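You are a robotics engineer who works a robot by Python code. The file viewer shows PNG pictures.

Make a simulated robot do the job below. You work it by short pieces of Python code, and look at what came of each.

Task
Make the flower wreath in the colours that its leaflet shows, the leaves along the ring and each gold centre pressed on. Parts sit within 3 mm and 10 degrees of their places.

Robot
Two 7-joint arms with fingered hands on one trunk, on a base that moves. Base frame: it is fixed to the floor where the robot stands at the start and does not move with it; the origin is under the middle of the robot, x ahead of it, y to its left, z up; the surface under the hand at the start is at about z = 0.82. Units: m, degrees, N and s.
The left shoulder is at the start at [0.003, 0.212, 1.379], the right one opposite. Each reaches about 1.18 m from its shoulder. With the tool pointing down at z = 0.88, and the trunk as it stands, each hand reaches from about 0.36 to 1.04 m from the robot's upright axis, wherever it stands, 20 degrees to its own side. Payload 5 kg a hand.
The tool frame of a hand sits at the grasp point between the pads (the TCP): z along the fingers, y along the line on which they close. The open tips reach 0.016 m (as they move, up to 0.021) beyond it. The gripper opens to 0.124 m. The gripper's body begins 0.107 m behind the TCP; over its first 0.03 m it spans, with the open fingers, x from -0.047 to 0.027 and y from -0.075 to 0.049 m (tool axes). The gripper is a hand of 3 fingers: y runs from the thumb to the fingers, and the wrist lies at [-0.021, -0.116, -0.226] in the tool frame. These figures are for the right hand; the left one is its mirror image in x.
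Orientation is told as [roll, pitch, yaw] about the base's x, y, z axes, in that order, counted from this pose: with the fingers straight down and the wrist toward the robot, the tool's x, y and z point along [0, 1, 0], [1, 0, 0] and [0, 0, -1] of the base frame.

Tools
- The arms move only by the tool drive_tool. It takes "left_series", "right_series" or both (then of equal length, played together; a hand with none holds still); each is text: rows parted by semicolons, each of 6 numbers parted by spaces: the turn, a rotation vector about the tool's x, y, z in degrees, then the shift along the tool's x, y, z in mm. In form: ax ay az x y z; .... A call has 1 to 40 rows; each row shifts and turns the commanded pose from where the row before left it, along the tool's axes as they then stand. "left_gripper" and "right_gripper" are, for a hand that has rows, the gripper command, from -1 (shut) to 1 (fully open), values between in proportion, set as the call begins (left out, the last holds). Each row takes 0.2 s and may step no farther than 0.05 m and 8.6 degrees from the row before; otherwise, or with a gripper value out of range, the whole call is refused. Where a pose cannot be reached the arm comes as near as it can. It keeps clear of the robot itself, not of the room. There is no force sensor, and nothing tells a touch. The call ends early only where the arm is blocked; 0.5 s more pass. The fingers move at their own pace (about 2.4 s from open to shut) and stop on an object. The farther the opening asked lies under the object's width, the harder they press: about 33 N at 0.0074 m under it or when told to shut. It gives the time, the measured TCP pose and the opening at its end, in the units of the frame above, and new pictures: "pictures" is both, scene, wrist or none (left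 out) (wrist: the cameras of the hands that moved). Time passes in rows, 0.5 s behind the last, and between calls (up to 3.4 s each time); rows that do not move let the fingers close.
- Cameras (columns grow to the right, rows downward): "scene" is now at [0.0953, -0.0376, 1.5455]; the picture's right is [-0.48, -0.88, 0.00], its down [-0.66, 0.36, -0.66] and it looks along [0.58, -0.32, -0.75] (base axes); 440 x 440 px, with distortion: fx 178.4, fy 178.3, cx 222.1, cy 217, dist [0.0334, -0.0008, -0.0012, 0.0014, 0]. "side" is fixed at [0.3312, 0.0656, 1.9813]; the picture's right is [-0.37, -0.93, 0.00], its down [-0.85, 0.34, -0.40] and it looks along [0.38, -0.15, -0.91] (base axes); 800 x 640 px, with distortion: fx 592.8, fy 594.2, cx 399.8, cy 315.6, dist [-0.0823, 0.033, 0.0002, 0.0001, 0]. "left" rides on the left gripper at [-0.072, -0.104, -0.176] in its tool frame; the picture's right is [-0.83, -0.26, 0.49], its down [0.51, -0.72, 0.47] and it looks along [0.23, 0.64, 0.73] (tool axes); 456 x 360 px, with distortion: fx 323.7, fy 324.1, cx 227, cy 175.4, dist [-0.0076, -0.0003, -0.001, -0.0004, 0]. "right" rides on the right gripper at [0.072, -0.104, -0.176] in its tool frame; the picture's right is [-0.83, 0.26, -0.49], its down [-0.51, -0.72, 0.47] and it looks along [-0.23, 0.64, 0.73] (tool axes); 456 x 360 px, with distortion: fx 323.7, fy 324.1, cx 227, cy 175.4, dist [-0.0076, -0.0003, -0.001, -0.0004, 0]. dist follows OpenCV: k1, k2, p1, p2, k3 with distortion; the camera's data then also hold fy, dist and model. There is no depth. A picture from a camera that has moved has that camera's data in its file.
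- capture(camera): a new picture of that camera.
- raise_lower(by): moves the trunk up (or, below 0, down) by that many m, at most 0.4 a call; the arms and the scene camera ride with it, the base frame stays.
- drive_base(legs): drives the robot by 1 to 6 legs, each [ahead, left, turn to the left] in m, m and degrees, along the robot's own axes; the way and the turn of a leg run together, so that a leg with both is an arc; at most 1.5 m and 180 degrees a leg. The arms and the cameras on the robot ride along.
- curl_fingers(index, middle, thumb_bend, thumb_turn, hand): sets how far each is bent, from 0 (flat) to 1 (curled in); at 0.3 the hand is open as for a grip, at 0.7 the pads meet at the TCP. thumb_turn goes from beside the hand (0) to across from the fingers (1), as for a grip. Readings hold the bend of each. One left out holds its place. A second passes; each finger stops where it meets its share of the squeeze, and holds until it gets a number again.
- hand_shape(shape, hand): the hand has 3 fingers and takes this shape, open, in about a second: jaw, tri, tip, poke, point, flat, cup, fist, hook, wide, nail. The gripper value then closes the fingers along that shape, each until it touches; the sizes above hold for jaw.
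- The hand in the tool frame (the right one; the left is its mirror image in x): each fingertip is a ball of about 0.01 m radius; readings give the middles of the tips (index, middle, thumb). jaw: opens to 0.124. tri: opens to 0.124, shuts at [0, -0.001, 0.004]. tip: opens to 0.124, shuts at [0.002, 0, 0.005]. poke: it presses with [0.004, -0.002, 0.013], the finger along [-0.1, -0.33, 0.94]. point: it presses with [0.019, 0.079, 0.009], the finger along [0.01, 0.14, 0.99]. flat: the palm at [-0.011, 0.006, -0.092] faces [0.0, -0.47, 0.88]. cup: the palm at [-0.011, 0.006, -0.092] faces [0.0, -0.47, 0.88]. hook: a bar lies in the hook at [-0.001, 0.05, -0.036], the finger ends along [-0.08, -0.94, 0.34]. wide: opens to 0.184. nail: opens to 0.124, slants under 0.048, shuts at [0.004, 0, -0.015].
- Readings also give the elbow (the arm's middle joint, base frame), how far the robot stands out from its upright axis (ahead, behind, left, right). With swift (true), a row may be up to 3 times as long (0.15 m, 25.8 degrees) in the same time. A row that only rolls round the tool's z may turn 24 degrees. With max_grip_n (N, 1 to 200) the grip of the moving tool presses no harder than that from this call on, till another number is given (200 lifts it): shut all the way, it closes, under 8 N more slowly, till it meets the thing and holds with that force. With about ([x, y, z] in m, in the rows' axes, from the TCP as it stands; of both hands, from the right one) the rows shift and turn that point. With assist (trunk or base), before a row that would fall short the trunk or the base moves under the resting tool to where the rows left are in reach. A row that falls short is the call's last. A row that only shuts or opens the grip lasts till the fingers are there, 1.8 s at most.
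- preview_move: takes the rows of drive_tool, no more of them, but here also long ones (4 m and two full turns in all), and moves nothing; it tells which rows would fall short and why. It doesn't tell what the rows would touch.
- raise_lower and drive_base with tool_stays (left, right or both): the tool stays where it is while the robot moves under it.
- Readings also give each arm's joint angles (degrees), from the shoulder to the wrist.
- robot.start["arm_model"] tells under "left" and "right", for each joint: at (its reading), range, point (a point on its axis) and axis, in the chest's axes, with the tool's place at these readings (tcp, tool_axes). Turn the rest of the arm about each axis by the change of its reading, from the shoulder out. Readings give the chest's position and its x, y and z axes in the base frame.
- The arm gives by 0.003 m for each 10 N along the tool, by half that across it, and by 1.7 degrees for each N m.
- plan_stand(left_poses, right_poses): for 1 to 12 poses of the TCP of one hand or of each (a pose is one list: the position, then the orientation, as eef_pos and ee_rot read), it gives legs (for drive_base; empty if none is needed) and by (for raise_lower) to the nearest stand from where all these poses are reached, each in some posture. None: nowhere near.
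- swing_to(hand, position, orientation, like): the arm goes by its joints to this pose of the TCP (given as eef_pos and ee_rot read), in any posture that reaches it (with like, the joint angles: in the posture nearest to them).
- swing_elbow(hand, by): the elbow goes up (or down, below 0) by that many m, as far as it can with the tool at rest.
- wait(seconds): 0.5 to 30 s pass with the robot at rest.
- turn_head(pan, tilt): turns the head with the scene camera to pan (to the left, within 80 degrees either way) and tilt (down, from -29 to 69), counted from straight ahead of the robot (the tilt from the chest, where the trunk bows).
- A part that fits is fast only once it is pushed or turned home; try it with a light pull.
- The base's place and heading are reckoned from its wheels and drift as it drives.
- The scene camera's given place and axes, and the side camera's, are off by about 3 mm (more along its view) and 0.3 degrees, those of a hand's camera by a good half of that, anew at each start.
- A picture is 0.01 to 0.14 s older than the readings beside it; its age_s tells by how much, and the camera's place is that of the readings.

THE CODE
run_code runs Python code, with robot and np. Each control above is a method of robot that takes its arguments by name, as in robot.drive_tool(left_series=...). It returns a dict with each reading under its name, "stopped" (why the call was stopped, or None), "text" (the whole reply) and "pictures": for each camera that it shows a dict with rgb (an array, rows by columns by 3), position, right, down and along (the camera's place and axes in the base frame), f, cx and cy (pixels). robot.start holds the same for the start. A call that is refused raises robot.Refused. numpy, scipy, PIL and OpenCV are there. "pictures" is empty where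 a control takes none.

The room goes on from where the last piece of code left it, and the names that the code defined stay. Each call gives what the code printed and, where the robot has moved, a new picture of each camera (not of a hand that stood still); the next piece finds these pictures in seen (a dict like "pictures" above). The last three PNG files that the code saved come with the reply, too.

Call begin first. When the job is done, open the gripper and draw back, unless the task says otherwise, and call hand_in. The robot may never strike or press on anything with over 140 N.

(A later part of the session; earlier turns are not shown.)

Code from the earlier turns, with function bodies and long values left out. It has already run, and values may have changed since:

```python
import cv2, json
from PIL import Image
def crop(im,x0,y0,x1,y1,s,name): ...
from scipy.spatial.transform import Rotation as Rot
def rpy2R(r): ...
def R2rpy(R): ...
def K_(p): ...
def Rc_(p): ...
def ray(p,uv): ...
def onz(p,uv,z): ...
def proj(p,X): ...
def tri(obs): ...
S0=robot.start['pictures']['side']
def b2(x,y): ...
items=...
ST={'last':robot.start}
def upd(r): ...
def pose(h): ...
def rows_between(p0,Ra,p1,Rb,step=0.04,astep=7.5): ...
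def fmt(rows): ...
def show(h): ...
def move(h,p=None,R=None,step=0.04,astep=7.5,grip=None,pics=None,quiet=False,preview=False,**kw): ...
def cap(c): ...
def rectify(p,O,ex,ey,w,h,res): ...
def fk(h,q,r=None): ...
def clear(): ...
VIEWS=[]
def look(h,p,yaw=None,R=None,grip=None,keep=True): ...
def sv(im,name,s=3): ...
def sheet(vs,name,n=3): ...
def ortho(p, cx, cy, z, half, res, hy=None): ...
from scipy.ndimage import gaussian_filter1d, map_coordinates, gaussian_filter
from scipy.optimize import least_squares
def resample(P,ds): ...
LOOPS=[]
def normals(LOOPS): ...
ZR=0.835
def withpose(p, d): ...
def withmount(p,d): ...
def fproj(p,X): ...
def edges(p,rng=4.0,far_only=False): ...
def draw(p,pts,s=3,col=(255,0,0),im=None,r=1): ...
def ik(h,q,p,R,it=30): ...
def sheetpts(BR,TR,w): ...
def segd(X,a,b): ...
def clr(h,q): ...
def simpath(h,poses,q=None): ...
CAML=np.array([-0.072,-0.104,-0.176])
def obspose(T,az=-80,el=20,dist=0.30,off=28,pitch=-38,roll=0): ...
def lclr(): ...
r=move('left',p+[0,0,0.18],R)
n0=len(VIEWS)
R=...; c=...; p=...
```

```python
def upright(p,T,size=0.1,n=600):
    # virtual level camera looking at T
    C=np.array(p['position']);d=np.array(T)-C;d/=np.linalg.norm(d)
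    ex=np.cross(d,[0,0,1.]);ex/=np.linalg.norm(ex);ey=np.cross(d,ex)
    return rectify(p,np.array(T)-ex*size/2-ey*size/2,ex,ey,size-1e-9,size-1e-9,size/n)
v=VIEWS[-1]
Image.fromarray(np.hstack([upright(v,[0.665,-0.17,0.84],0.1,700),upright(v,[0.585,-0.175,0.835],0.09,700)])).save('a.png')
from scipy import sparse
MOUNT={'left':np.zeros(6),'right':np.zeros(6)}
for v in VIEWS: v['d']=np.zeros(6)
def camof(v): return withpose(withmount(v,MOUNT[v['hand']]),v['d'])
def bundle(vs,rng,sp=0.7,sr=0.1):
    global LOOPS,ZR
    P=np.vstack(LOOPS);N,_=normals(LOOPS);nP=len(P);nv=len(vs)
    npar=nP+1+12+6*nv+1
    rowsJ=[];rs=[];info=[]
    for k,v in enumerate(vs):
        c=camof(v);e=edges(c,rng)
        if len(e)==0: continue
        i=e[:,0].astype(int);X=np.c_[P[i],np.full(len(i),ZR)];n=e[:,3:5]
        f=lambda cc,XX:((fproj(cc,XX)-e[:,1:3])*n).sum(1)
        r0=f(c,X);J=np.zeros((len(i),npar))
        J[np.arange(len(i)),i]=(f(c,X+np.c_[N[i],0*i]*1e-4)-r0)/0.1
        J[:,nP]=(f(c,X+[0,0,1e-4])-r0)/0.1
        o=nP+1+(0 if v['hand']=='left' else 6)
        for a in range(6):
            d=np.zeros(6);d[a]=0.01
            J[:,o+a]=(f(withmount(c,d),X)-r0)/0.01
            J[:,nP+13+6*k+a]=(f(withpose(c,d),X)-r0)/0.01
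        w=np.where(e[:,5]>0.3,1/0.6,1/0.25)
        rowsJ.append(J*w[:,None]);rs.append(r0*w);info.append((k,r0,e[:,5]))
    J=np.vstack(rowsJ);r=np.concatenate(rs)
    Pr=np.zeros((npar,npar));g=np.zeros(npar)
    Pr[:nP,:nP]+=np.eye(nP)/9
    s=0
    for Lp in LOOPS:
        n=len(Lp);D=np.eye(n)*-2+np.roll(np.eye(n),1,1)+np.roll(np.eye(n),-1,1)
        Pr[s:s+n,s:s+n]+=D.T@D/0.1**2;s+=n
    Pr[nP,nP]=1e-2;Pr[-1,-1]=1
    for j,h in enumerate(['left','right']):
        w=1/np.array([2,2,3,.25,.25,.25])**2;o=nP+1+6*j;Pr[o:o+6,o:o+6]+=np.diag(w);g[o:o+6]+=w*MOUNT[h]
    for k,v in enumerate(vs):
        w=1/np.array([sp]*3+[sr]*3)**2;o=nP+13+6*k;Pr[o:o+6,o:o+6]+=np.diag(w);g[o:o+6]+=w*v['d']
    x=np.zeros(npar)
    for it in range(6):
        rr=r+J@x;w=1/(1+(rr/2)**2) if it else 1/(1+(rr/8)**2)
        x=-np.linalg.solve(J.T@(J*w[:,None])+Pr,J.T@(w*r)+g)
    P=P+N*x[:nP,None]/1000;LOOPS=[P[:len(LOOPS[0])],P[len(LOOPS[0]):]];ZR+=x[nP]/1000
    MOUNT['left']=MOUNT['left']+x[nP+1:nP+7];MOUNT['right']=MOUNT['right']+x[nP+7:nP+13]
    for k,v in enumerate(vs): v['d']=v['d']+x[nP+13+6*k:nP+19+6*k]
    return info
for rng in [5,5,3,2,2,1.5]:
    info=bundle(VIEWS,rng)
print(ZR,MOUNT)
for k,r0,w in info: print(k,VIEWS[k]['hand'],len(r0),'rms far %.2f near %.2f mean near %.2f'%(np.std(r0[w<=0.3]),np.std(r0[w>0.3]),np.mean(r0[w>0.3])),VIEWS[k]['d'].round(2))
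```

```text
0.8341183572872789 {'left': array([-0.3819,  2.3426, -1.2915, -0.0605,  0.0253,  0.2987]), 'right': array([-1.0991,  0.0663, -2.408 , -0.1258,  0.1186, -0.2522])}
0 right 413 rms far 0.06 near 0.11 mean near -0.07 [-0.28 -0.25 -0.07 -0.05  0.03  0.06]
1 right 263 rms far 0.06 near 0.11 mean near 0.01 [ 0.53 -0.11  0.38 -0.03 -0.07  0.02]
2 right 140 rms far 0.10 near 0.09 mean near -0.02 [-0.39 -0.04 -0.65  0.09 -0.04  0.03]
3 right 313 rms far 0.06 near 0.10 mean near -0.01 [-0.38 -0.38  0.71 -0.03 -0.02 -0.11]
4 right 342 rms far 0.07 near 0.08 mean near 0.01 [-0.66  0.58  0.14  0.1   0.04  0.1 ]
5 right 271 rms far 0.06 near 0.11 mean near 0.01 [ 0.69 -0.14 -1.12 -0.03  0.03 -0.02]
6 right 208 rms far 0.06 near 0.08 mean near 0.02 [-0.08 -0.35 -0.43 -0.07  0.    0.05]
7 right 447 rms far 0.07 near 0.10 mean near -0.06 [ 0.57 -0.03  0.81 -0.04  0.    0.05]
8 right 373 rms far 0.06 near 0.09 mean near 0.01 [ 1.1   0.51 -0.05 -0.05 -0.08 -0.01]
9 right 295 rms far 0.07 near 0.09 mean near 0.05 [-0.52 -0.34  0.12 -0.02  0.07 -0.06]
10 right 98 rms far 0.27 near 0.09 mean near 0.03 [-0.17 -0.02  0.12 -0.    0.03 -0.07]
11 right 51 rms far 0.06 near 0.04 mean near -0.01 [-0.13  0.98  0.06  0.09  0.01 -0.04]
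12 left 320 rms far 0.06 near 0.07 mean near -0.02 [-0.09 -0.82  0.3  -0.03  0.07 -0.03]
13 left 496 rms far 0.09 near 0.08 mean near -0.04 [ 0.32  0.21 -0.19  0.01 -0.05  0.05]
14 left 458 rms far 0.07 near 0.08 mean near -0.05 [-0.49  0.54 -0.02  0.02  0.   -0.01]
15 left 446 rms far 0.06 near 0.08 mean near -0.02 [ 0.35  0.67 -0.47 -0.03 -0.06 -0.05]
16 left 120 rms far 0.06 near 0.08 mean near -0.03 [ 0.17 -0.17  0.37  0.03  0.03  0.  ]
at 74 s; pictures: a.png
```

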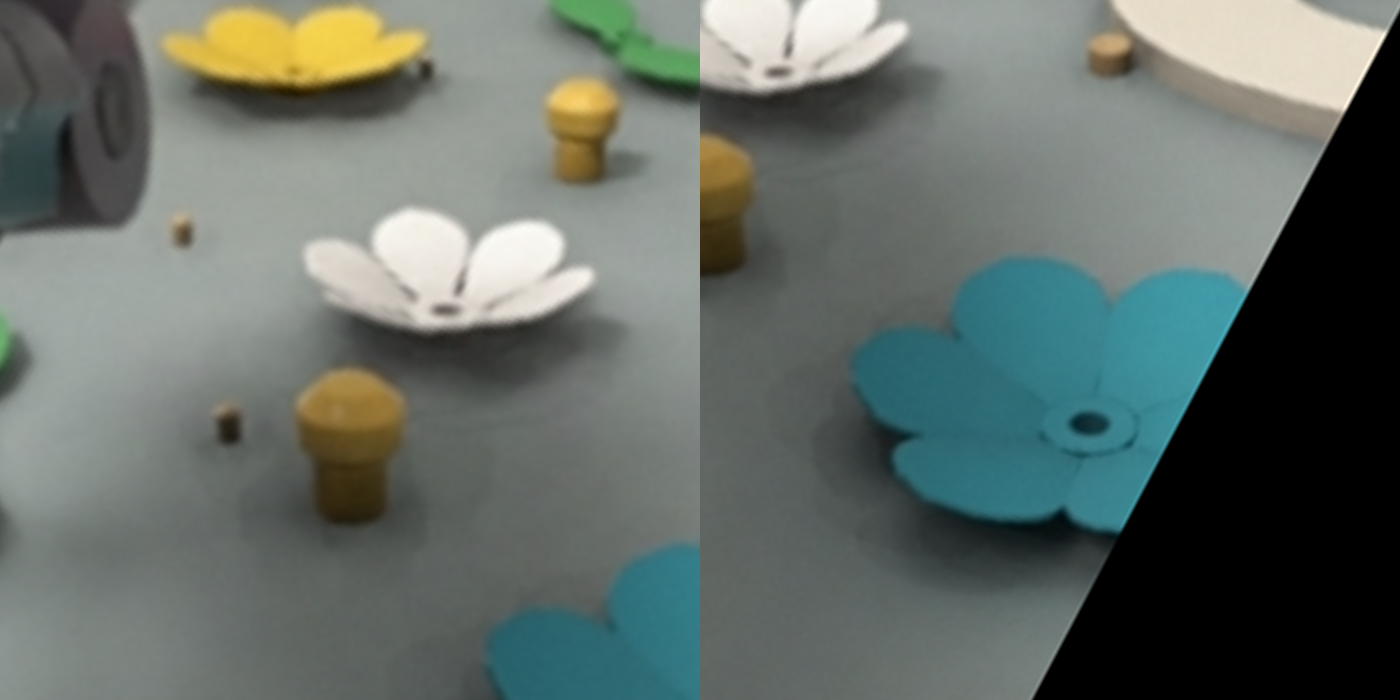

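```python
def refine(v,rngs=(4,2,1.5),verbose=False):
    v['d']=np.zeros(6);P=np.vstack(LOOPS);n_=0;rms=0
    for rng in rngs:
        c=camof(v);e=edges(c,rng)
        if len(e)<15: break
        i=e[:,0].astype(int);X=np.c_[P[i],np.full(len(i),ZR)]
        f=lambda cc:((fproj(cc,X)-e[:,1:3])*e[:,3:5]).sum(1)
        r0=f(c);J=np.array([(f(withpose(c,np.eye(6)[a]*0.01))-r0)/0.01 for a in range(6)]).T
        w0=np.where(e[:,5]>0.3,1/0.3,1/0.2);J*=w0[:,None];r=r0*w0
        W=1/np.array([.6]*3+[.08]*3)**2;x=np.zeros(6)
        for it in range(8):
            rr=r+J@x;w=1/(1+(rr/max(1.0,8/2**it))**2)
            x=-np.linalg.solve(J.T@(J*w[:,None])+np.diag(W),J.T@(w*r)+W*v['d'])
        v['d']=v['d']+x;n_=int((w>0.4).sum());rms=np.median(np.abs(rr/w0))
    if verbose: print('  refine',v['hand'],n_,'med %.2f'%rms,v['d'].round(2))
    c=camof(v);c['n']=n_
    return c
def samp(img,pts): return map_coordinates(img,[pts[...,1],pts[...,0]],order=3,mode='nearest')
def findedge(img,uv,n,rng,sign=1):
    s=np.arange(-rng-1,rng+1.01,0.2)
    pr=samp(img,uv[:,None]+s[None,:,None]*n[:,None])
    g=np.gradient(gaussian_filter1d(pr,1.5,axis=1),axis=1)*5
    g=np.abs(g) if sign==0 else g*sign
    j=5+np.argmax(g[:,5:-5],1);i=np.arange(len(uv));y0,y1,y2=g[i,j-1],g[i,j],g[i,j+1]
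    d=s[j]+0.2*np.clip(0.5*(y0-y2)/np.minimum(y0-2*y1+y2,-1e-6),-1,1)
    return uv+d[:,None]*n,y1
def pegcontour(c,x):
    b=np.array([x[0],x[1],ZR]);r=x[3];top=np.array([x[0],x[1],x[2]-r])
    d=top-c['position'];d/=np.linalg.norm(d);ex=np.cross(d,[0,0,1.]);ex/=np.linalg.norm(ex);up=np.cross(ex,d)
    X=[];N=[]
    for t in np.linspace(0.15,0.95,7):
        for sg in(-1,1): X.append(b+(top-b)*t+sg*r*ex);N.append(sg*ex)
    for a in np.radians([30,60,90,120,150]): n=ex*np.cos(a)+up*np.sin(a);X.append(top+r*n);N.append(n)
    fw=np.cross([0,0,1.],ex)
    for a in np.radians([60,90,120]): n=ex*np.cos(a)-fw*np.sin(a);X.append(b+r*n);N.append(n)
    X=np.array(X);uv=fproj(c,X);n=fproj(c,X+np.array(N)*1e-4)-uv
    return uv,n/np.linalg.norm(n,axis=1,keepdims=True)
PEG={}
CAMS=[camof(v) for v in VIEWS]
for name,xy in dict(UL=(0.672,-0.298),UR=(0.627,-0.444),LL=(0.571,-0.291),LR=(0.540,-0.392)).items():
    x=np.array([*xy,ZR+0.02,0.0017])
    for rng in (4,3,2,1.2):
        obs=[]
        for c in CAMS:
            uv,n=pegcontour(c,x)
            if uv.min()<6 or uv[:,0].max()>450 or uv[:,1].max()>354: continue
            m=uv[:14].mean(0).round().astype(int);pt=c['rgb'][m[1]-3:m[1]+4,m[0]-3:m[0]+4].astype(float)
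            if (pt[...,0]/(pt[...,2]+1)).max()<2: continue
            im=c['rgb'].astype(float);e,st=findedge(im[...,2],uv,n,rng)
            obs.append((c,e,n,st>10))
        f=lambda y:np.concatenate([(((pegcontour(c,y/1000)[0]-e)*n).sum(1))[ok] for c,e,n,ok in obs])
        s=least_squares(f,x*1000,loss='cauchy',f_scale=0.3);x=s.x/1000
    PEG[name]=x;print(name,x*1000,len(obs),np.median(np.abs(s.fun)))
tiles=[]
for T,ks in [([0.680,-0.194,0.83],[1,2,13,15]),([0.808,-0.228,0.83],[2,3,13,16]),([0.766,-0.149,0.83],[1,2,6,7]),([0.711,-0.403,0.83],[11,10,9,12])]:
    tiles.append(np.hstack([ortho(CAMS[k],T[0],T[1],T[2],0.045 if T[1]<-0.4 else 0.035,(0.045 if T[1]<-0.4 else 0.035)*2/330+1e-9) for k in ks]))
Image.fromarray(np.vstack(tiles)).save('a.png')
```

```text
UL [ 672.7034 -295.7971  857.3739    1.7598] 9 0.0860479190095772
UR [ 627.0348 -443.0371  857.2686    1.7268] 13 0.09344532498313093
LL [ 570.6527 -289.6325  857.7395    1.7458] 9 0.11136366526816932
LR [ 539.369  -390.2478  857.8226    1.732 ] 7 0.0947744291559471
at 74 s; pictures: a.png
```

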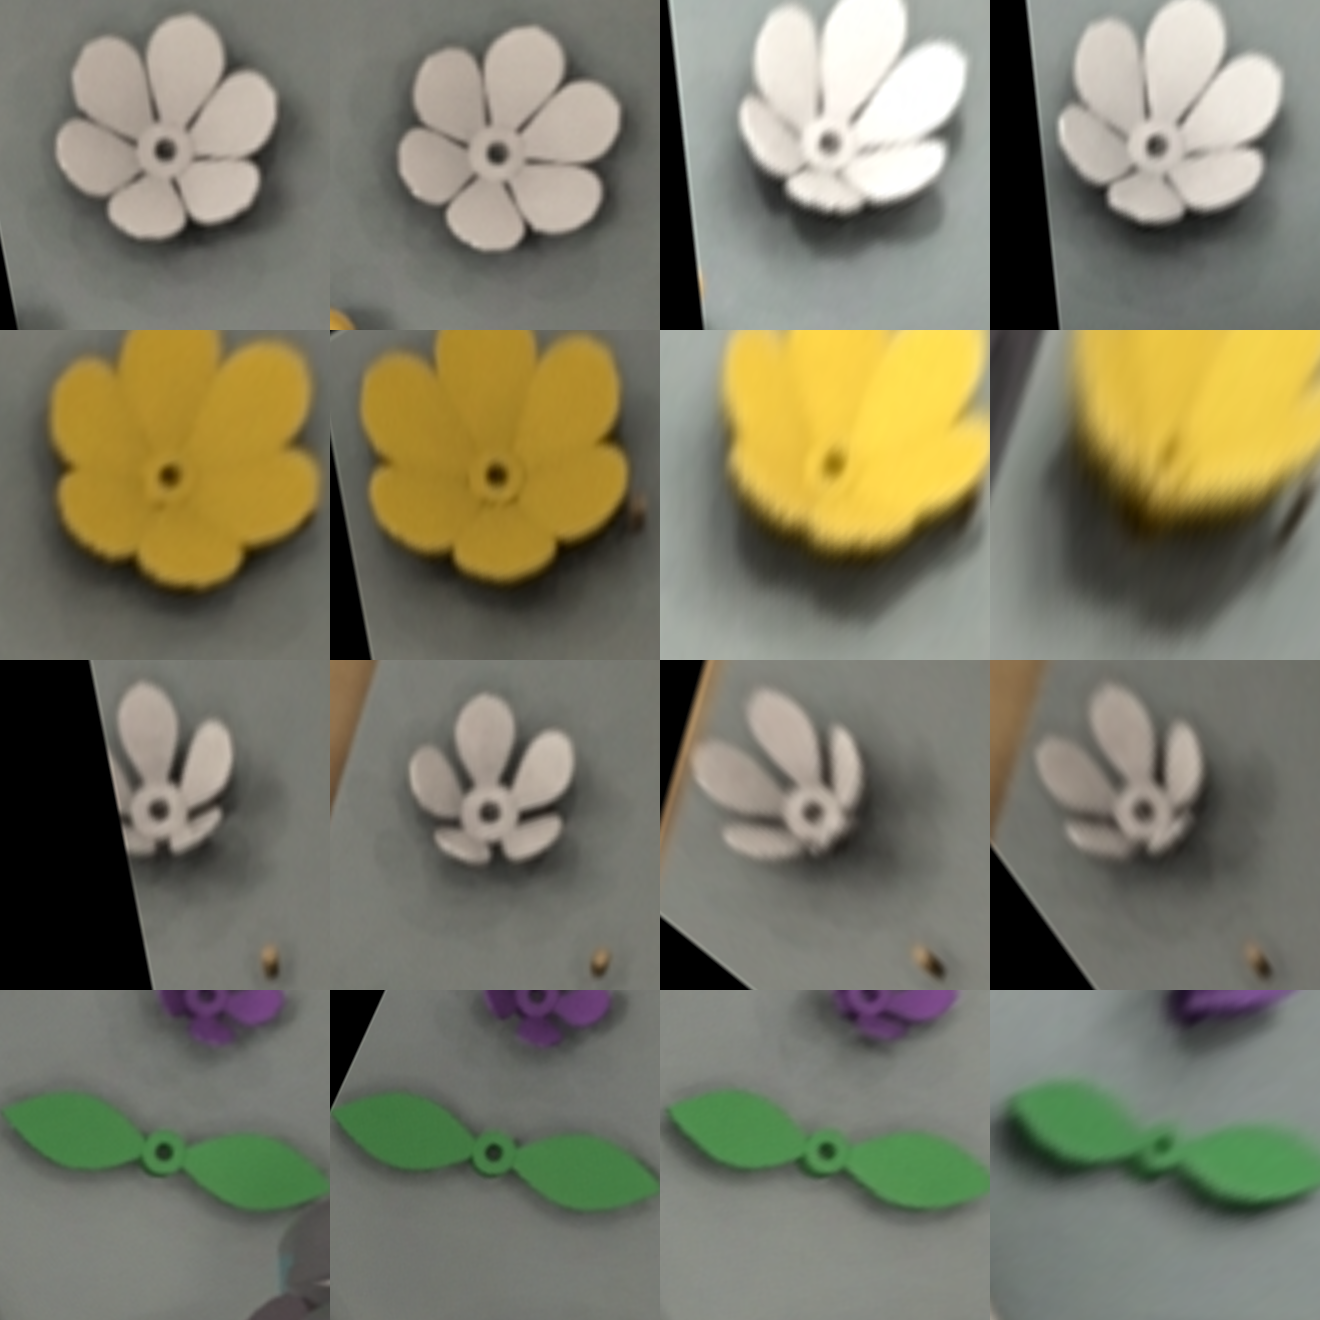

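```python
ANG=np.radians(np.arange(0,360,15));CIR=np.c_[np.cos(ANG),np.sin(ANG),0*ANG]
def circ(c,X,r,Rm=np.eye(3)):
    P=X+r*CIR@Rm.T;uv=fproj(c,P);t=np.roll(uv,-1,0)-np.roll(uv,1,0);n=np.c_[t[:,1],-t[:,0]];n/=np.linalg.norm(n,axis=1,keepdims=True)
    n*=np.sign(((uv-uv.mean(0))*n).sum(1))[:,None];return uv,n
def holesearch(c,X,rad=0.005,rh=0.0024):
    res=0.0002;half=rad+0.006;o=ortho(c,X[0],X[1],X[2],half,res).astype(np.float32)
    k=int(0.0052/res);yy,xx=np.mgrid[-k:k+1,-k:k+1]*res;rr=np.hypot(xx,yy)
    A=((rr>rh+0.0006)&(rr<0.0050)).astype(np.float32);B=(rr<rh-0.0004).astype(np.float32);A/=A.sum();B/=B.sum()
    mA=cv2.filter2D(o,-1,A);vA=(cv2.filter2D(o*o,-1,A)-mA**2).sum(2)
    dB=(cv2.filter2D(o*o,-1,B)-2*mA*cv2.filter2D(o,-1,B)+mA**2).sum(2)
    sc=dB/(vA+60);H=sc.shape[0];yy,xx=np.mgrid[:H,:sc.shape[1]]*res-half
    sc[np.hypot(xx,yy)>rad]=0;i,j=np.unravel_index(sc.argmax(),sc.shape)
    return np.array([X[0]+half-i*res,X[1]+half-j*res,X[2]]),sc.max()
def holefit(c,X,rad=0.005,rh=0.0024):
    X,sc=holesearch(c,X,rad,rh);im=c['rgb'].astype(float);r=rh
    for it in range(3):
        uv,_=circ(c,X,0.0040);col=np.array([np.median(samp(im[...,k],uv)) for k in range(3)])
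        u0=np.maximum(uv.mean(0).astype(int)-20,0);al=np.linalg.norm(im[u0[1]:u0[1]+41,u0[0]:u0[0]+41]-col,axis=2)
        uv,n=circ(c,X,r);e,st=findedge(al,uv-u0,n,1.0,-1);e=e+u0
        w=np.sqrt(np.clip(st/np.median(st),0,1))
        s=least_squares(lambda y:np.r_[w*((circ(c,np.array([y[0]/1000,y[1]/1000,X[2]]),y[2]/1000)[0]-e)*n).sum(1),(y[2]-rh*1000)*3],[X[0]*1000,X[1]*1000,r*1000],loss='cauchy',f_scale=0.3)
        X=np.array([s.x[0]/1000,s.x[1]/1000,X[2]]);r=s.x[2]/1000
    return X,r,sc,np.median(np.abs(s.fun))
PART={}
for k,v in items.items():
    if k[0] in 'LMSlg': PART['S_teal' if k=='Ls_teal' else k]=onz(S0,b2(*v),0.831)+[0.0,0.004,0]
def visible(c,X,m=10):
    u=fproj(c,X)
    if not(m<u[0]<456-m and m<u[1]<360-m) or (X-c['position'])@c['along']<0.05: return False
    poly=np.array([(228,175),(295,75),(456,70),(456,360),(180,360),(190,265),(240,255)] if c['hand']=='right' else [(0,70),(165,70),(280,200),(240,280),(80,270),(30,360),(0,360)])
    return cv2.pointPolygonTest(poly,(float(u[0]),float(u[1])),True)<-3
for k,X in PART.items():
    if k[0]=='g': continue
    obs=[];rr=[]
    for c in CAMS:
        d=X-c['position']
        if not visible(c,X) or -d[2]/np.linalg.norm(d)<0.5: continue
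        Y,r,sc,md=holefit(c,X,0.006)
        if sc>2.5: obs.append((c,fproj(c,Y)));rr.append(r)
    if len(obs)>=2:
        Y,rs=tri(obs);print(k,Y*1000,rs,np.round(np.mean(rr)*1000,2))
        if max(rs)<1 and abs(Y[2]-0.831)<0.002: PART[k]=Y
    else: print(k,X*1000,len(obs))
```

```text
S_teal [ 899.357  -270.2447  831.6853] [0.17, 0.28, 0.29, 0.23, 0.29] 2.02
L_pink [ 828.9682 -427.8827  832.1983] [0.1, 0.15, 0.16, 0.13, 0.1, 0.23, 0.02, 0.01, 0.4, 0.25] 2.15
M_red [ 789.4359 -504.441   832.1534] [0.08, 0.09, 0.26, 0.04, 0.26] 2.21
S_yel [ 781.3397 -639.1328  832.3362] [0.03, 0.03] 1.98
L_red [ 718.4737 -607.2877  831.9302] [0.21, 0.19, 0.37] 2.27
L_yel [ 810.4292 -228.2784  831.8499] [0.12, 0.27, 0.08, 0.21, 0.22, 0.24, 0.18, 0.34] 2.09
leafA [ 800.7422 -309.8351  831.9074] [0.1, 0.11, 0.05, 0.15, 0.05, 0.09, 0.07, 0.26, 0.06] 2.14
S_pur [ 754.0373 -413.4684  832.2786] [0.57, 0.16, 0.18, 0.16, 0.08, 0.14, 0.26, 0.11, 0.17, 0.17] 2.15
leafB [ 711.3053 -401.9551  832.1171] [0.2, 0.05, 0.06, 0.1, 0.06, 0.12, 0.14, 0.03, 0.1, 0.11] 2.21
M_pur [ 611.8701 -557.7464  831.    ] 0
M_pink [ 550.4921 -520.6225  831.    ] 0
leafC [ 477.1673 -544.0216  831.    ] 0
S_wht [ 767.2375 -147.7908  831.9323] [0.28, 0.11, 0.17, 0.25] 2.11
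M_wht [ 681.8695 -193.752   832.1911] [0.13, 0.24, 0.15, 0.15, 0.14, 0.18, 0.21] 2.2
leafD [ 680.8029 -110.2664  831.    ] 0
L_teal [ 570.1223 -167.6614  831.    ] 1
at 74 s; pictures: none, as the robot has not moved
```

```python
from scipy.interpolate import CubicSpline
TH=np.linspace(0,np.pi,15)
# petal: params r0,r1,z0,z1,zq,thick,w1..w5 (mm); origin = top centre of the hole
def petal(m):
    r0,r1,z0,z1,zq,t=m[:6];s=(1-np.cos(TH))/2
    w=CubicSpline(np.linspace(0,np.pi,7),np.r_[0,m[6:11],0])(TH)
    s=np.r_[s,s[-2:0:-1]];w=np.r_[w,-w[-2:0:-1]]
    top=np.c_[r0+(r1-r0)*s,w,z0+(z1-z0)*s+zq*4*s*(s-1)]
    a=np.arctan2(z1-z0,r1-r0);return top/1000,(top-t*np.array([-np.sin(a),0,np.cos(a)]))/1000
MOD={'L':dict(n=6,m=np.array([4,30,-1,8,0,1.2,3,7,10,10,5.5])),'M':dict(n=6,m=np.array([4,24,-1,9,0,1.2,2.5,5,7.5,7.5,4.])),
     'S':dict(n=5,m=np.array([4,17.5,-1,10,0,1.2,2,4,5.8,5.8,3.])),'l':dict(n=2,m=np.array([5,46,-0.5,0,0,1.5,2,7,10,7,2.]))}
def Rz(a): return Rot.from_euler('z',a,degrees=True).as_matrix()
def partpts(kind,m=None):
    md=MOD[kind];top,bot=petal(md['m'] if m is None else m);Rs=[Rz(360*i/md['n']) for i in range(md['n'])]
    return np.array([top@R.T for R in Rs]),np.array([bot@R.T for R in Rs])
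def silh(c,kind,X,Rm,m=None):
    top,bot=partpts(kind,m);ut=fproj(c,top@Rm.T+X);ub=fproj(c,bot@Rm.T+X)
    t=np.roll(ut,-1,1)-np.roll(ut,1,1);n=np.stack([t[...,1],-t[...,0]],-1);n/=np.linalg.norm(n,axis=-1,keepdims=True)+1e-9
    ar=np.sign((ut[...,0]*np.roll(ut[...,1],-1,1)-ut[...,1]*np.roll(ut[...,0],-1,1)).sum(1));n*=ar[:,None,None]
    useb=((ub-ut)*n).sum(-1)>0;uv=np.where(useb[...,None],ub,ut)
    ok=np.ones(uv.shape[:2],bool);hub=circ(c,X,0.006,Rm)[0].astype(np.float32)
    polys=[u.astype(np.float32) for u in uv]
    for i in range(len(uv)):
        for j in range(uv.shape[1]):
            pt=tuple(map(float,uv[i,j]+2.0*n[i,j]))
            if cv2.pointPolygonTest(hub,pt,True)>-1 or any(cv2.pointPolygonTest(pl,pt,True)>-0.3 for k,pl in enumerate(polys) if k!=i): ok[i,j]=False
    return uv,n,ok,useb
def coledge(im,uv,n,rng):
    s=np.arange(-rng-2,rng+2.01,0.25);pts=(uv[:,None]+s[None,:,None]*n[:,None]).astype(np.float32)
    pr=cv2.remap(im,pts[...,0],pts[...,1],cv2.INTER_CUBIC,borderMode=cv2.BORDER_REPLICATE)
    g=np.linalg.norm(np.gradient(gaussian_filter1d(pr,1.2,axis=1),axis=1),axis=2)*4
    j=8+np.argmax(g[:,8:-8]*np.exp(-0.5*(s[8:-8]/(1.3*rng))**2),1);i=np.arange(len(uv));y0,y1,y2=g[i,j-1],g[i,j],g[i,j+1]
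    d=s[j]+0.25*np.clip(0.5*(y0-y2)/np.minimum(y0-2*y1+y2,-1e-6),-1,1)
    return uv+d[:,None]*n,y1*((y1>=y0)&(y1>=y2)),pr[i,j-7],pr[i,j+7]
def chroma(x): x=np.asarray(x,float);return x/(x.sum(-1,keepdims=True)+1e-6)
def partcol(c,kind,X,Rm):
    top,_=partpts(kind);uv=fproj(c,top[:,[5,7,9,19,21,23]].reshape(len(top),2,3,3).mean(1)@Rm.T+X).reshape(-1,2)
    return np.median(cv2.remap(c['rgb'],uv[None,:,0].astype(np.float32),uv[None,:,1].astype(np.float32),cv2.INTER_LINEAR)[0],0)
def partobs(c,kind,X,Rm,rng,col=None,mask=None):
    uv,n,ok,useb=silh(c,kind,X,Rm);idx=np.where(ok.ravel())[0];uv=uv.reshape(-1,2)[idx];n=n.reshape(-1,2)[idx]
    if len(idx)==0: return None
    col=partcol(c,kind,X,Rm) if col is None else col
    e,st,ci,co=coledge(c['rgb'].astype(np.float32),uv,n,rng)
    white=chroma(col).max()<0.38
    good=(st>6)&(np.linalg.norm(chroma(ci)-chroma(col),axis=1)<(0.03 if white else 0.11))&(e.min(1)>2)&(e[:,0]<453)&(e[:,1]<357)
    if white: good&=ci.sum(1)>0.6*np.sum(col)
    if mask is not None: good&=mask[np.clip(e[:,1],0,359).astype(int),np.clip(e[:,0],0,455).astype(int)]==0
    return c,idx[good],useb.ravel()[idx[good]],e[good],n[good]
def partres(ob,kind,X,Rm,m=None,tb=None):
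    c,idx,ub,e,n=ob;top,bot=tb or partpts(kind,m);P=np.where(ub[:,None],bot.reshape(-1,3)[idx],top.reshape(-1,3)[idx])
    return ((fproj(c,P@Rm.T+X)-e)*n).sum(1)
def yawsearch(cs,kind,X):
    best=[];per=360/MOD[kind]['n'];top,_=partpts(kind)
    for a in np.arange(0,per,2.):
        sc=0
        for c in cs:
            uv=fproj(c,top[:,7:22].reshape(-1,3)@Rz(a).T+X);g=c.setdefault('gm',np.linalg.norm(np.stack(np.gradient(gaussian_filter(c['rgb'].astype(float),(1,1,0)),axis=(0,1)),-1).reshape(360,456,6),axis=2))
            sc+=np.sqrt(map_coordinates(g,[uv[:,1],uv[:,0]],order=1)).mean()
        best.append(sc)
    return np.argmax(best)*2.
YAW={}
def viewsof(X,el=0.3):
    return [c for c in CAMS if visible(c,X,25) and all(visible(c,X+d,2) for d in ([.02,0,0],[-.02,0,0],[0,.02,0],[0,-.02,0])) and (c['position']-X)[2]/np.linalg.norm(c['position']-X)>el and np.linalg.norm(c['position']-X)<0.43]
for kind,names in dict(L=['L_pink','L_yel'],M=['M_wht','M_red'],S=['S_wht','S_pur'],l=['leafA','leafB']).items():
    for nm in names: YAW[nm]=yawsearch(viewsof(PART[nm]),kind,PART[nm])
    for rng in (3,3,2,2,1.5,1.2):
        obs={nm:[partobs(c,kind,PART[nm],Rz(YAW[nm]),rng) for c in viewsof(PART[nm])] for nm in names};m0=MOD[kind]['m'].copy()
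        def f(y):
            tb=partpts(kind,y[:11])
            return np.concatenate([partres(ob,kind,PART[nm]+np.r_[y[13+2*i:15+2*i],0]/1000,Rz(y[11+i]),tb=tb) for i,nm in enumerate(names) for ob in obs[nm]]+[(y[:11]-m0)*np.r_[3,np.full(10,0.3)],y[13:]*2])
        s=least_squares(f,np.r_[m0,[YAW[nm] for nm in names],np.zeros(4)],loss='cauchy',f_scale=0.4)
        MOD[kind]['m']=s.x[:11]
        for i,nm in enumerate(names): YAW[nm]=s.x[11+i]
    print(kind,s.x.round(2),len(s.fun),np.median(np.abs(s.fun)))
def overlay(c,kind,X,Rm,half=45,s=5,extra=(),size=None):
    u=fproj(c,X);M=np.array([[s,0,-(u[0]-half)*s],[0,s,-(u[1]-half)*s]])
    im=cv2.warpAffine(c['rgb'],M,(2*half*s,2*half*s),flags=cv2.INTER_CUBIC)
    def dots(P,col,r=1):
        for p_ in P:
            q=M@np.r_[p_,1];cv2.circle(im,(int(q[0]*8),int(q[1]*8)),r*8,col,-1,cv2.LINE_AA,3)
    if kind in MOD:
        uv,n,ok,_=silh(c,kind,X,Rm);dots(uv[ok],(0,255,255));dots(circ(c,X,0.0023,Rm)[0][::2],(255,255,0))
    for P,col in extra: dots(P,col)
    return im
Image.fromarray(np.vstack([np.hstack([overlay(CAMS[k],nm[0],PART[nm],Rz(YAW[nm]),55,4) for nm,k in row]) for row in [[('L_pink',10),('M_wht',2),('S_wht',2)],[('leafB',11),('M_wht',16),('S_pur',10)]]])).save('a.png')
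```

```text
L [ 3.94 28.68 -1.16  7.57 -0.17  0.79  7.8  12.   10.65  9.89  5.67 57.22  5.72 -0.02 -0.03 -0.07 -0.09] 649 0.11378851272450517
M [ 4.02 22.86 -0.75  8.29 -0.09  0.57  2.64  4.83  7.26  7.62  4.34 46.05 51.16  0.05 -0.05 -0.05  0.05] 503 0.1561343162696001
S [ 4.02 16.83 -2.2   8.65 -0.6   0.4   0.91  3.2   5.46  5.64  3.4   6.47 31.13  0.22  0.16 -0.02 -0.21] 473 0.1496013873971055
l [  4.71  45.71  -0.48   2.56  -0.15   0.21   3.55   7.65   9.97   6.82   2.3  166.    76.84   0.01  -0.05   0.    -0.05] 458 0.12686372757890346
at 74 s; pictures: a.png
```

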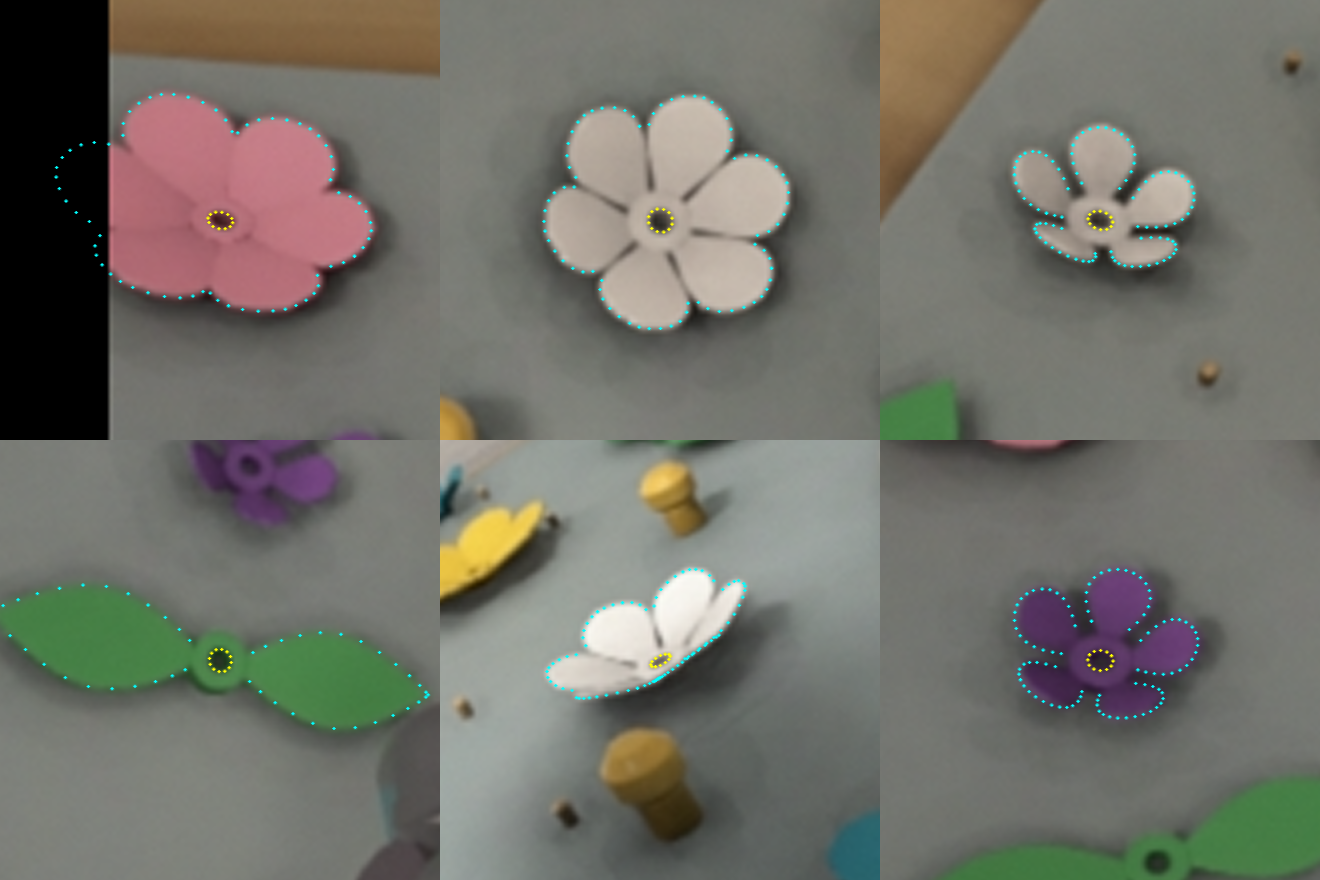

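```python
from scipy.spatial import ConvexHull
A48=np.radians(np.arange(0,360,7.5));C48=np.c_[np.cos(A48),np.sin(A48),0*A48]
GM=np.array([5.0,9.5,7.0,7.4,15.5,4.5,18.5])  # rs,z1,r1,r2,z2,r3,z3 ; origin = bottom centre
def goldpts(g=None):
    rs,z1,r1,r2,z2,r3,z3=(GM if g is None else g)/1000
    return np.array([C48*r+[0,0,z] for r,z in [(rs,0),(rs,z1),(r1,z1),(r2,z2),(r3,z3)]]).reshape(-1,3)
def goldsil(c,X,Rm):
    uv=fproj(c,goldpts()@Rm.T+X);out=[];H=[]
    for ids in (np.arange(96),np.arange(96,240)): H.append(ids[ConvexHull(uv[ids]).vertices])
    for k,h in enumerate(H):
        other=uv[H[1-k]].astype(np.float32)
        for a,b in zip(h,np.roll(h,-1)):
            t=uv[b]-uv[a];Ln=np.linalg.norm(t);n=np.array([t[1],-t[0]])/Ln;m=max(1,int(Ln/1.2))
            for s in (np.arange(m)+.5)/m:
                p=uv[a]+t*s
                if cv2.pointPolygonTest(other,tuple(map(float,p)),True)<-1.2: out.append((a,b,s,*p,*n))
    return np.array(out)
def goldobs(c,X,Rm,rng,mask=None):
    o=goldsil(c,X,Rm);e,st,ci,co=coledge(c['rgb'].astype(np.float32),o[:,3:5],o[:,5:7],rng)
    ch=chroma(ci);good=(st>5)&(ch[:,2]<0.24)&(ch[:,0]>0.42)&(ch[:,1]>0.29)&(chroma(co)[:,2]>ch[:,2]+0.04)
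    if mask is not None: good&=mask[np.clip(e[:,1],0,359).astype(int),np.clip(e[:,0],0,455).astype(int)]==0
    return c,o[good],e[good]
def goldres(ob,X,Rm,g=None):
    c,o,e=ob;G=goldpts(g);P=G[o[:,0].astype(int)]*(1-o[:,2:3])+G[o[:,1].astype(int)]*o[:,2:3]
    return ((fproj(c,P@Rm.T+X)-e)*o[:,5:7]).sum(1)
g3=tri([(CAMS[1],(411/3,352/3)),(CAMS[2],(630/3,540/3)),(CAMS[12],(818/3,855/3))]);print(g3)
g4=tri([(CAMS[2],(243/3,866/3)),(CAMS[16],(325,228))]);print(g4)
GX={'g3':np.r_[g3[0][:2],0.829],'g4':np.r_[g4[0][:2],0.829]};I3=np.eye(3)
for rng in (4,3,2,1.5,1.2,1.2):
    obs={k:[goldobs(c,X,I3,rng) for c in CAMS if visible(c,X+[0,0,.01],15) and np.linalg.norm(c['position']-X)<0.36] for k,X in GX.items()}
    f=lambda y:np.concatenate([goldres(ob,np.r_[y[8+2*i:10+2*i],y[7]]/1000,I3,y[:7]) for i,k in enumerate(GX) for ob in obs[k]]+[(y[:7]-GM)*0.3])
    s=least_squares(f,np.r_[GM,GX['g3'][2]*1000,GX['g3'][:2]*1000,GX['g4'][:2]*1000],loss='cauchy',f_scale=0.4)
    GM=s.x[:7]
    for i,k in enumerate(GX): GX[k]=np.r_[s.x[8+2*i:10+2*i],s.x[7]]/1000
print(s.x.round(2),len(s.fun),np.median(np.abs(s.fun)))
Image.fromarray(np.hstack([overlay(CAMS[k],'g',GX[nm]+[0,0,.01],I3,22,8,extra=[(goldsil(CAMS[k],GX[nm],I3)[:,3:5],(0,255,255))]) for nm,k in [('g4',16),('g3',16),('g3',1),('g4',2)]])).save('a.png')
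```

```text
(array([ 0.7324, -0.2529,  0.8426]), [0.1, 0.17, 0.25])
(array([ 0.6401, -0.1561,  0.842 ]), [0.42, 0.42])
[   4.59    9.72    6.38    6.91   15.42    3.89   18.52  827.98  733.49 -253.04  639.91 -155.47] 309 0.1065366396551255
at 74 s; pictures: a.png
```

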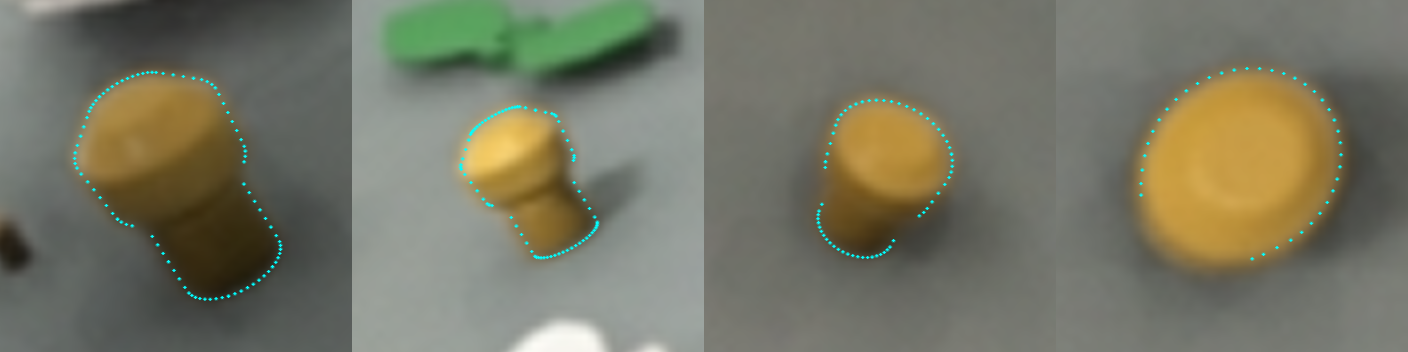

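```python
ZM=0.828
def segseg(a,b,c,d):
    X=a+np.linspace(0,1,15)[:,None]*(b-a);return segd(X,c,d)
def caps(h,q):
    P,t,Rt,A=fk(h,q);sg=1 if h=='right' else -1;f=lambda x,y,z:t+Rt@np.array([x*sg,y,z])
    return [(P[3],P[5],0.075),(P[5],f(-0.01,-0.03,-0.11),0.055),(f(-0.005,0.02,-0.09),f(0,0.02,-0.03),0.035),(f(-0.005,-0.03,-0.09),f(0,-0.03,-0.03),0.03),(f(0.072,-0.104,-0.176),f(0.02,-0.09,-0.18),0.02)]
def handgap(ql=None,qr=None):
    ql=ST['last']['left_joint angles'] if ql is None else ql;qr=ST['last']['right_joint angles'] if qr is None else qr
    return round(min(segseg(a,b,c,d)-r1-r2 for a,b,r1 in caps('left',ql) for c,d,r2 in caps('right',qr)),3)
def snap(h,ref=True):
    r=ST['last'];v=cap(h);v['hand']=h;v['tcp']=np.array(r[h+'_eef_pos']);v['Rt']=rpy2R(r[h+'_ee_rot']);v['d']=np.zeros(6)
    return refine(v) if ref else camof(v)
# nominal camera in the right tool frame (mean of the readings), with the mount correction
RV=[v for v in VIEWS if v['hand']=='right']
CT=np.mean([(camof(v)['position']-v['tcp'])@v['Rt'] for v in RV],0)
CR=Rot.from_matrix([v['Rt'].T@Rc_(camof(v)) for v in RV]).mean().as_matrix()
def toolof(c):
    Rt=Rc_(c)@CR.T;return c['position']-Rt@CT,Rt
print(CT)
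print(np.std([toolof(camof(v))[0]-v['tcp'] for v in RV],0)*1000)
p,R=obspose([0.60,-0.36,0.86],az=-62,el=20,dist=0.29,pitch=-35,off=22);print(p)
q=simpath('left',[(p,R)])
r=move('left',p+[0,0,0.02],R);r=move('left',p,R);print(lclr())
r=move('right',[0.60,-0.36,0.92],rpy2R([0,0,20]),grip=-0.65);print(clear(),handgap())
r=move('right',[0.60,-0.36,0.875],rpy2R([0,0,20]));print(clear(),handgap(),r['right_fingertips'])
cl=snap('left');cr=snap('right')
t,Rt=toolof(cr);tips=np.array(r['right_fingertips'])[[0,2]]@Rt.T+t
Image.fromarray(np.hstack([upright(cl,tips.mean(0),0.09,700),overlay(cr,'',tips.mean(0),I3,70,5,extra=[(fproj(cr,tips),(255,0,0))])])).save('a.png')
print(t,tips)
```

```text
[ 0.0739 -0.1062 -0.177 ]
[0.4501 0.5869 0.5521]
[ 0.6397 -0.2277  0.8747]
[ 0.6397 -0.2277  0.8747] [ 35.  34. -67. 110. -22. -41.  67.] min 0.047 {'leaflet': np.float64(0.047), 'elbow': array([0.509, 0.408, 1.018]), 'ev': np.float64(0.521), 'eu': np.float64(0.392), 'wrist': array([ 0.525, -0.034,  0.993])}
left pos [0.6418, -0.2258, 0.8914] rot [0.3, -34.7, -53.9] open 0.0 q [35.8, 34.2, -66.6, 112.1, -19.9, -42.6, 65.3] t 75.0
left pos [0.6378, -0.2301, 0.8763] rot [-0.4, -35.2, -54.1] open 0.0 q [34.1, 33.4, -66.0, 110.2, -22.2, -39.9, 66.4] t 75.7
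{'leaflet': np.float64(0.048), 'elbow': array([0.505, 0.408, 1.016]), 'ev': np.float64(0.52), 'eu': np.float64(0.389), 'wrist': array([ 0.525, -0.034,  0.994])}
right pos [0.5996, -0.3599, 0.9167] rot [-0.2, -0.1, 19.7] open 0.0221 q [32.2, 44.6, -32.6, 106.8, 57.6, -65.4, -10.3] t 77.9
elbow v -0.440 z 1.070, wrist v -0.283 0.061
right pos [0.5998, -0.3588, 0.8763] rot [0.2, 0.0, 20.3] open 0.0221 q [30.5, 43.5, -33.6, 103.5, 57.3, -62.1, -13.2] t 78.7
elbow v -0.430 z 1.060, wrist v -0.285 0.056 [[0.005, 0.0217, -0.015], [-0.0133, -0.0036, -0.0567], [0.0028, -0.0221, -0.0166]]
[ 0.6    -0.3593  0.8757] [[ 0.6186 -0.3472  0.8908]
 [ 0.5783 -0.3644  0.8923]]
at 79 s; pictures: scene, right, left, side, a.png
```

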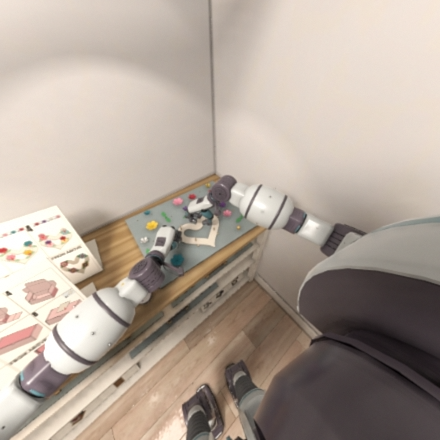

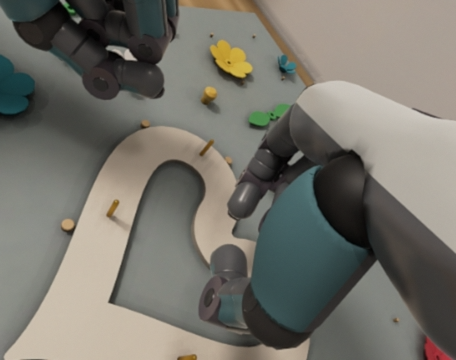

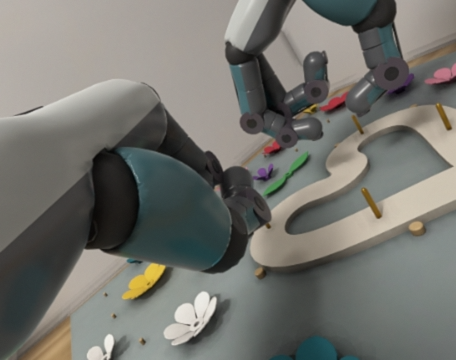

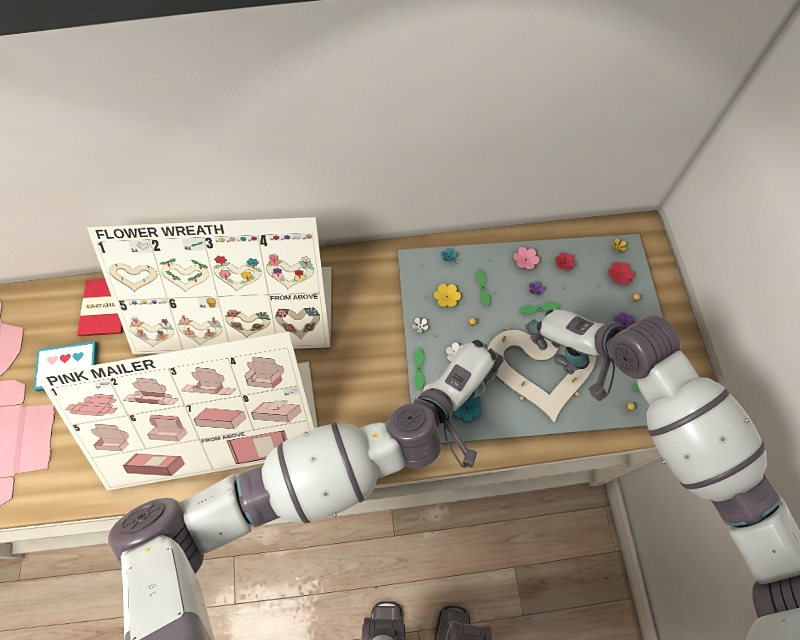

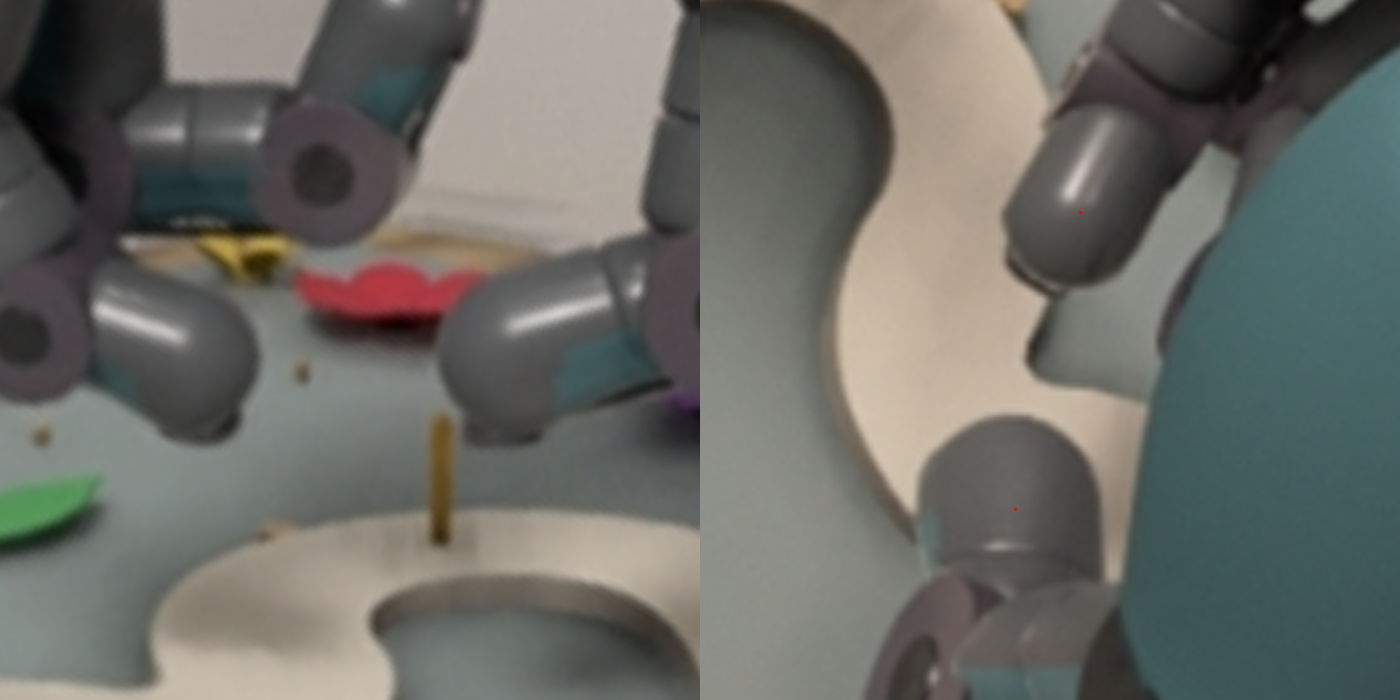

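```python
def nudge(d,h='right',n=1,rot=None,hold=0,**kw):
    _,R=pose(h);dl=R.T@np.array(d,float)/n
    rv=np.zeros(3) if rot is None else R.T@np.array(rot,float)/n
    rows=[list(rv)+list(dl)]*n+[[0]*6]*hold
    return upd(robot.drive_tool(**{h+'_series':fmt(rows)},**kw))
def pin():
    c=snap('right');t,Rt=toolof(c);return (t+Rt@[0.004,0,-0.006])*1000,R2rpy(Rt)
import time
t0=time.time()
p0,_=pin();cum=np.zeros(3)
for d in [[0,0,0],[0,0,0],[.5,0,0],[.5,0,0],[.5,0,0],[-.5,0,0],[-.5,0,0],[-.5,0,0],[0,.5,0],[0,.5,0],[0,-.5,0],[0,-.5,0],[0,0,-2],[0,0,-2],[0,0,-2],[0,0,2],[0,0,4],[0,0,0]]:
    r=nudge(d);cum+=d;p,a=pin()
    print(cum,'cam',(p-p0).round(2),a.round(2),'read',r['right_eef_pos'],r['right_ee_rot'],r['clock'])
print(time.time()-t0)
```

```text
[0. 0. 0.] cam [-0.29  0.27  0.39] [ 0.26 -0.07 20.23] read [0.5996, -0.3588, 0.8759] [0.3, 0.0, 20.2] 79.0
[0. 0. 0.] cam [-0.21  0.13  0.53] [ 0.24 -0.06 20.22] read [0.5996, -0.3588, 0.8761] [0.3, 0.0, 20.2] 79.3
[0.5 0.  0. ] cam [0.24 0.32 0.67] [ 0.24 -0.05 20.2 ] read [0.6009, -0.3588, 0.8765] [0.3, 0.0, 20.2] 79.9
[1. 0. 0.] cam [0.9  0.14 0.53] [ 0.25 -0.04 20.21] read [0.6007, -0.3593, 0.8766] [0.3, 0.0, 20.2] 80.4
[1.5 0.  0. ] cam [1.72 0.03 0.58] [ 0.26 -0.07 20.21] read [0.6011, -0.3591, 0.8767] [0.3, 0.0, 20.2] 80.9
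[1. 0. 0.] cam [ 1.1   0.56 -0.43] [ 0.25 -0.07 20.23] read [0.6001, -0.3579, 0.8745] [0.3, 0.0, 20.2] 81.5
[0.5 0.  0. ] cam [ 0.8   0.6  -0.52] [ 0.25 -0.08 20.22] read [0.6003, -0.358, 0.8748] [0.3, 0.0, 20.2] 81.7
[0. 0. 0.] cam [ 0.57  0.26 -0.57] [ 0.24 -0.06 20.21] read [0.6, -0.3597, 0.8748] [0.3, 0.0, 20.2] 82.1
[0.  0.5 0. ] cam [ 0.2   0.51 -0.55] [ 0.23 -0.08 20.19] read [0.5991, -0.3585, 0.8753] [0.3, 0.0, 20.2] 82.6
[0. 1. 0.] cam [ 0.25  1.47 -0.51] [ 0.24 -0.07 20.21] read [0.5991, -0.3585, 0.8753] [0.3, 0.0, 20.2] 82.9
[0.  0.5 0. ] cam [ 0.25  1.38 -0.57] [ 0.25 -0.07 20.21] read [0.5991, -0.3586, 0.8752] [0.3, 0.0, 20.2] 83.2
[0. 0. 0.] cam [ 0.25  1.33 -0.56] [ 0.25 -0.06 20.21] read [0.5991, -0.3586, 0.8752] [0.3, 0.0, 20.2] 83.5
[ 0.  0. -2.] cam [ 0.16  1.3  -1.66] [ 0.24 -0.03 20.21] read [0.5989, -0.3588, 0.8751] [0.3, 0.0, 20.2] 84.0
[ 0.  0. -4.] cam [ 0.16  1.1  -3.5 ] [ 0.24 -0.07 20.21] read [0.6011, -0.3594, 0.871] [0.3, 0.0, 20.2] 84.5
[ 0.  0. -6.] cam [ 0.08  1.13 -5.45] [ 0.26 -0.05 20.21] read [0.6011, -0.3575, 0.8697] [0.3, 0.0, 20.2] 85.1
[ 0.  0. -4.] cam [ 0.03  1.21 -4.62] [ 0.25 -0.07 20.21] read [0.5996, -0.358, 0.872] [0.3, 0.0, 20.2] 85.7
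[0. 0. 0.] cam [-0.05  1.12 -0.68] [ 0.24 -0.05 20.23] read [0.5996, -0.3588, 0.876] [0.3, 0.0, 20.2] 86.2
[0. 0. 0.] cam [-0.64  0.59 -0.37] [ 0.27 -0.03 20.22] read [0.5997, -0.359, 0.8759] [0.3, 0.0, 20.2] 86.5
16.191206216812134
at 87 s; pictures: scene, side
```

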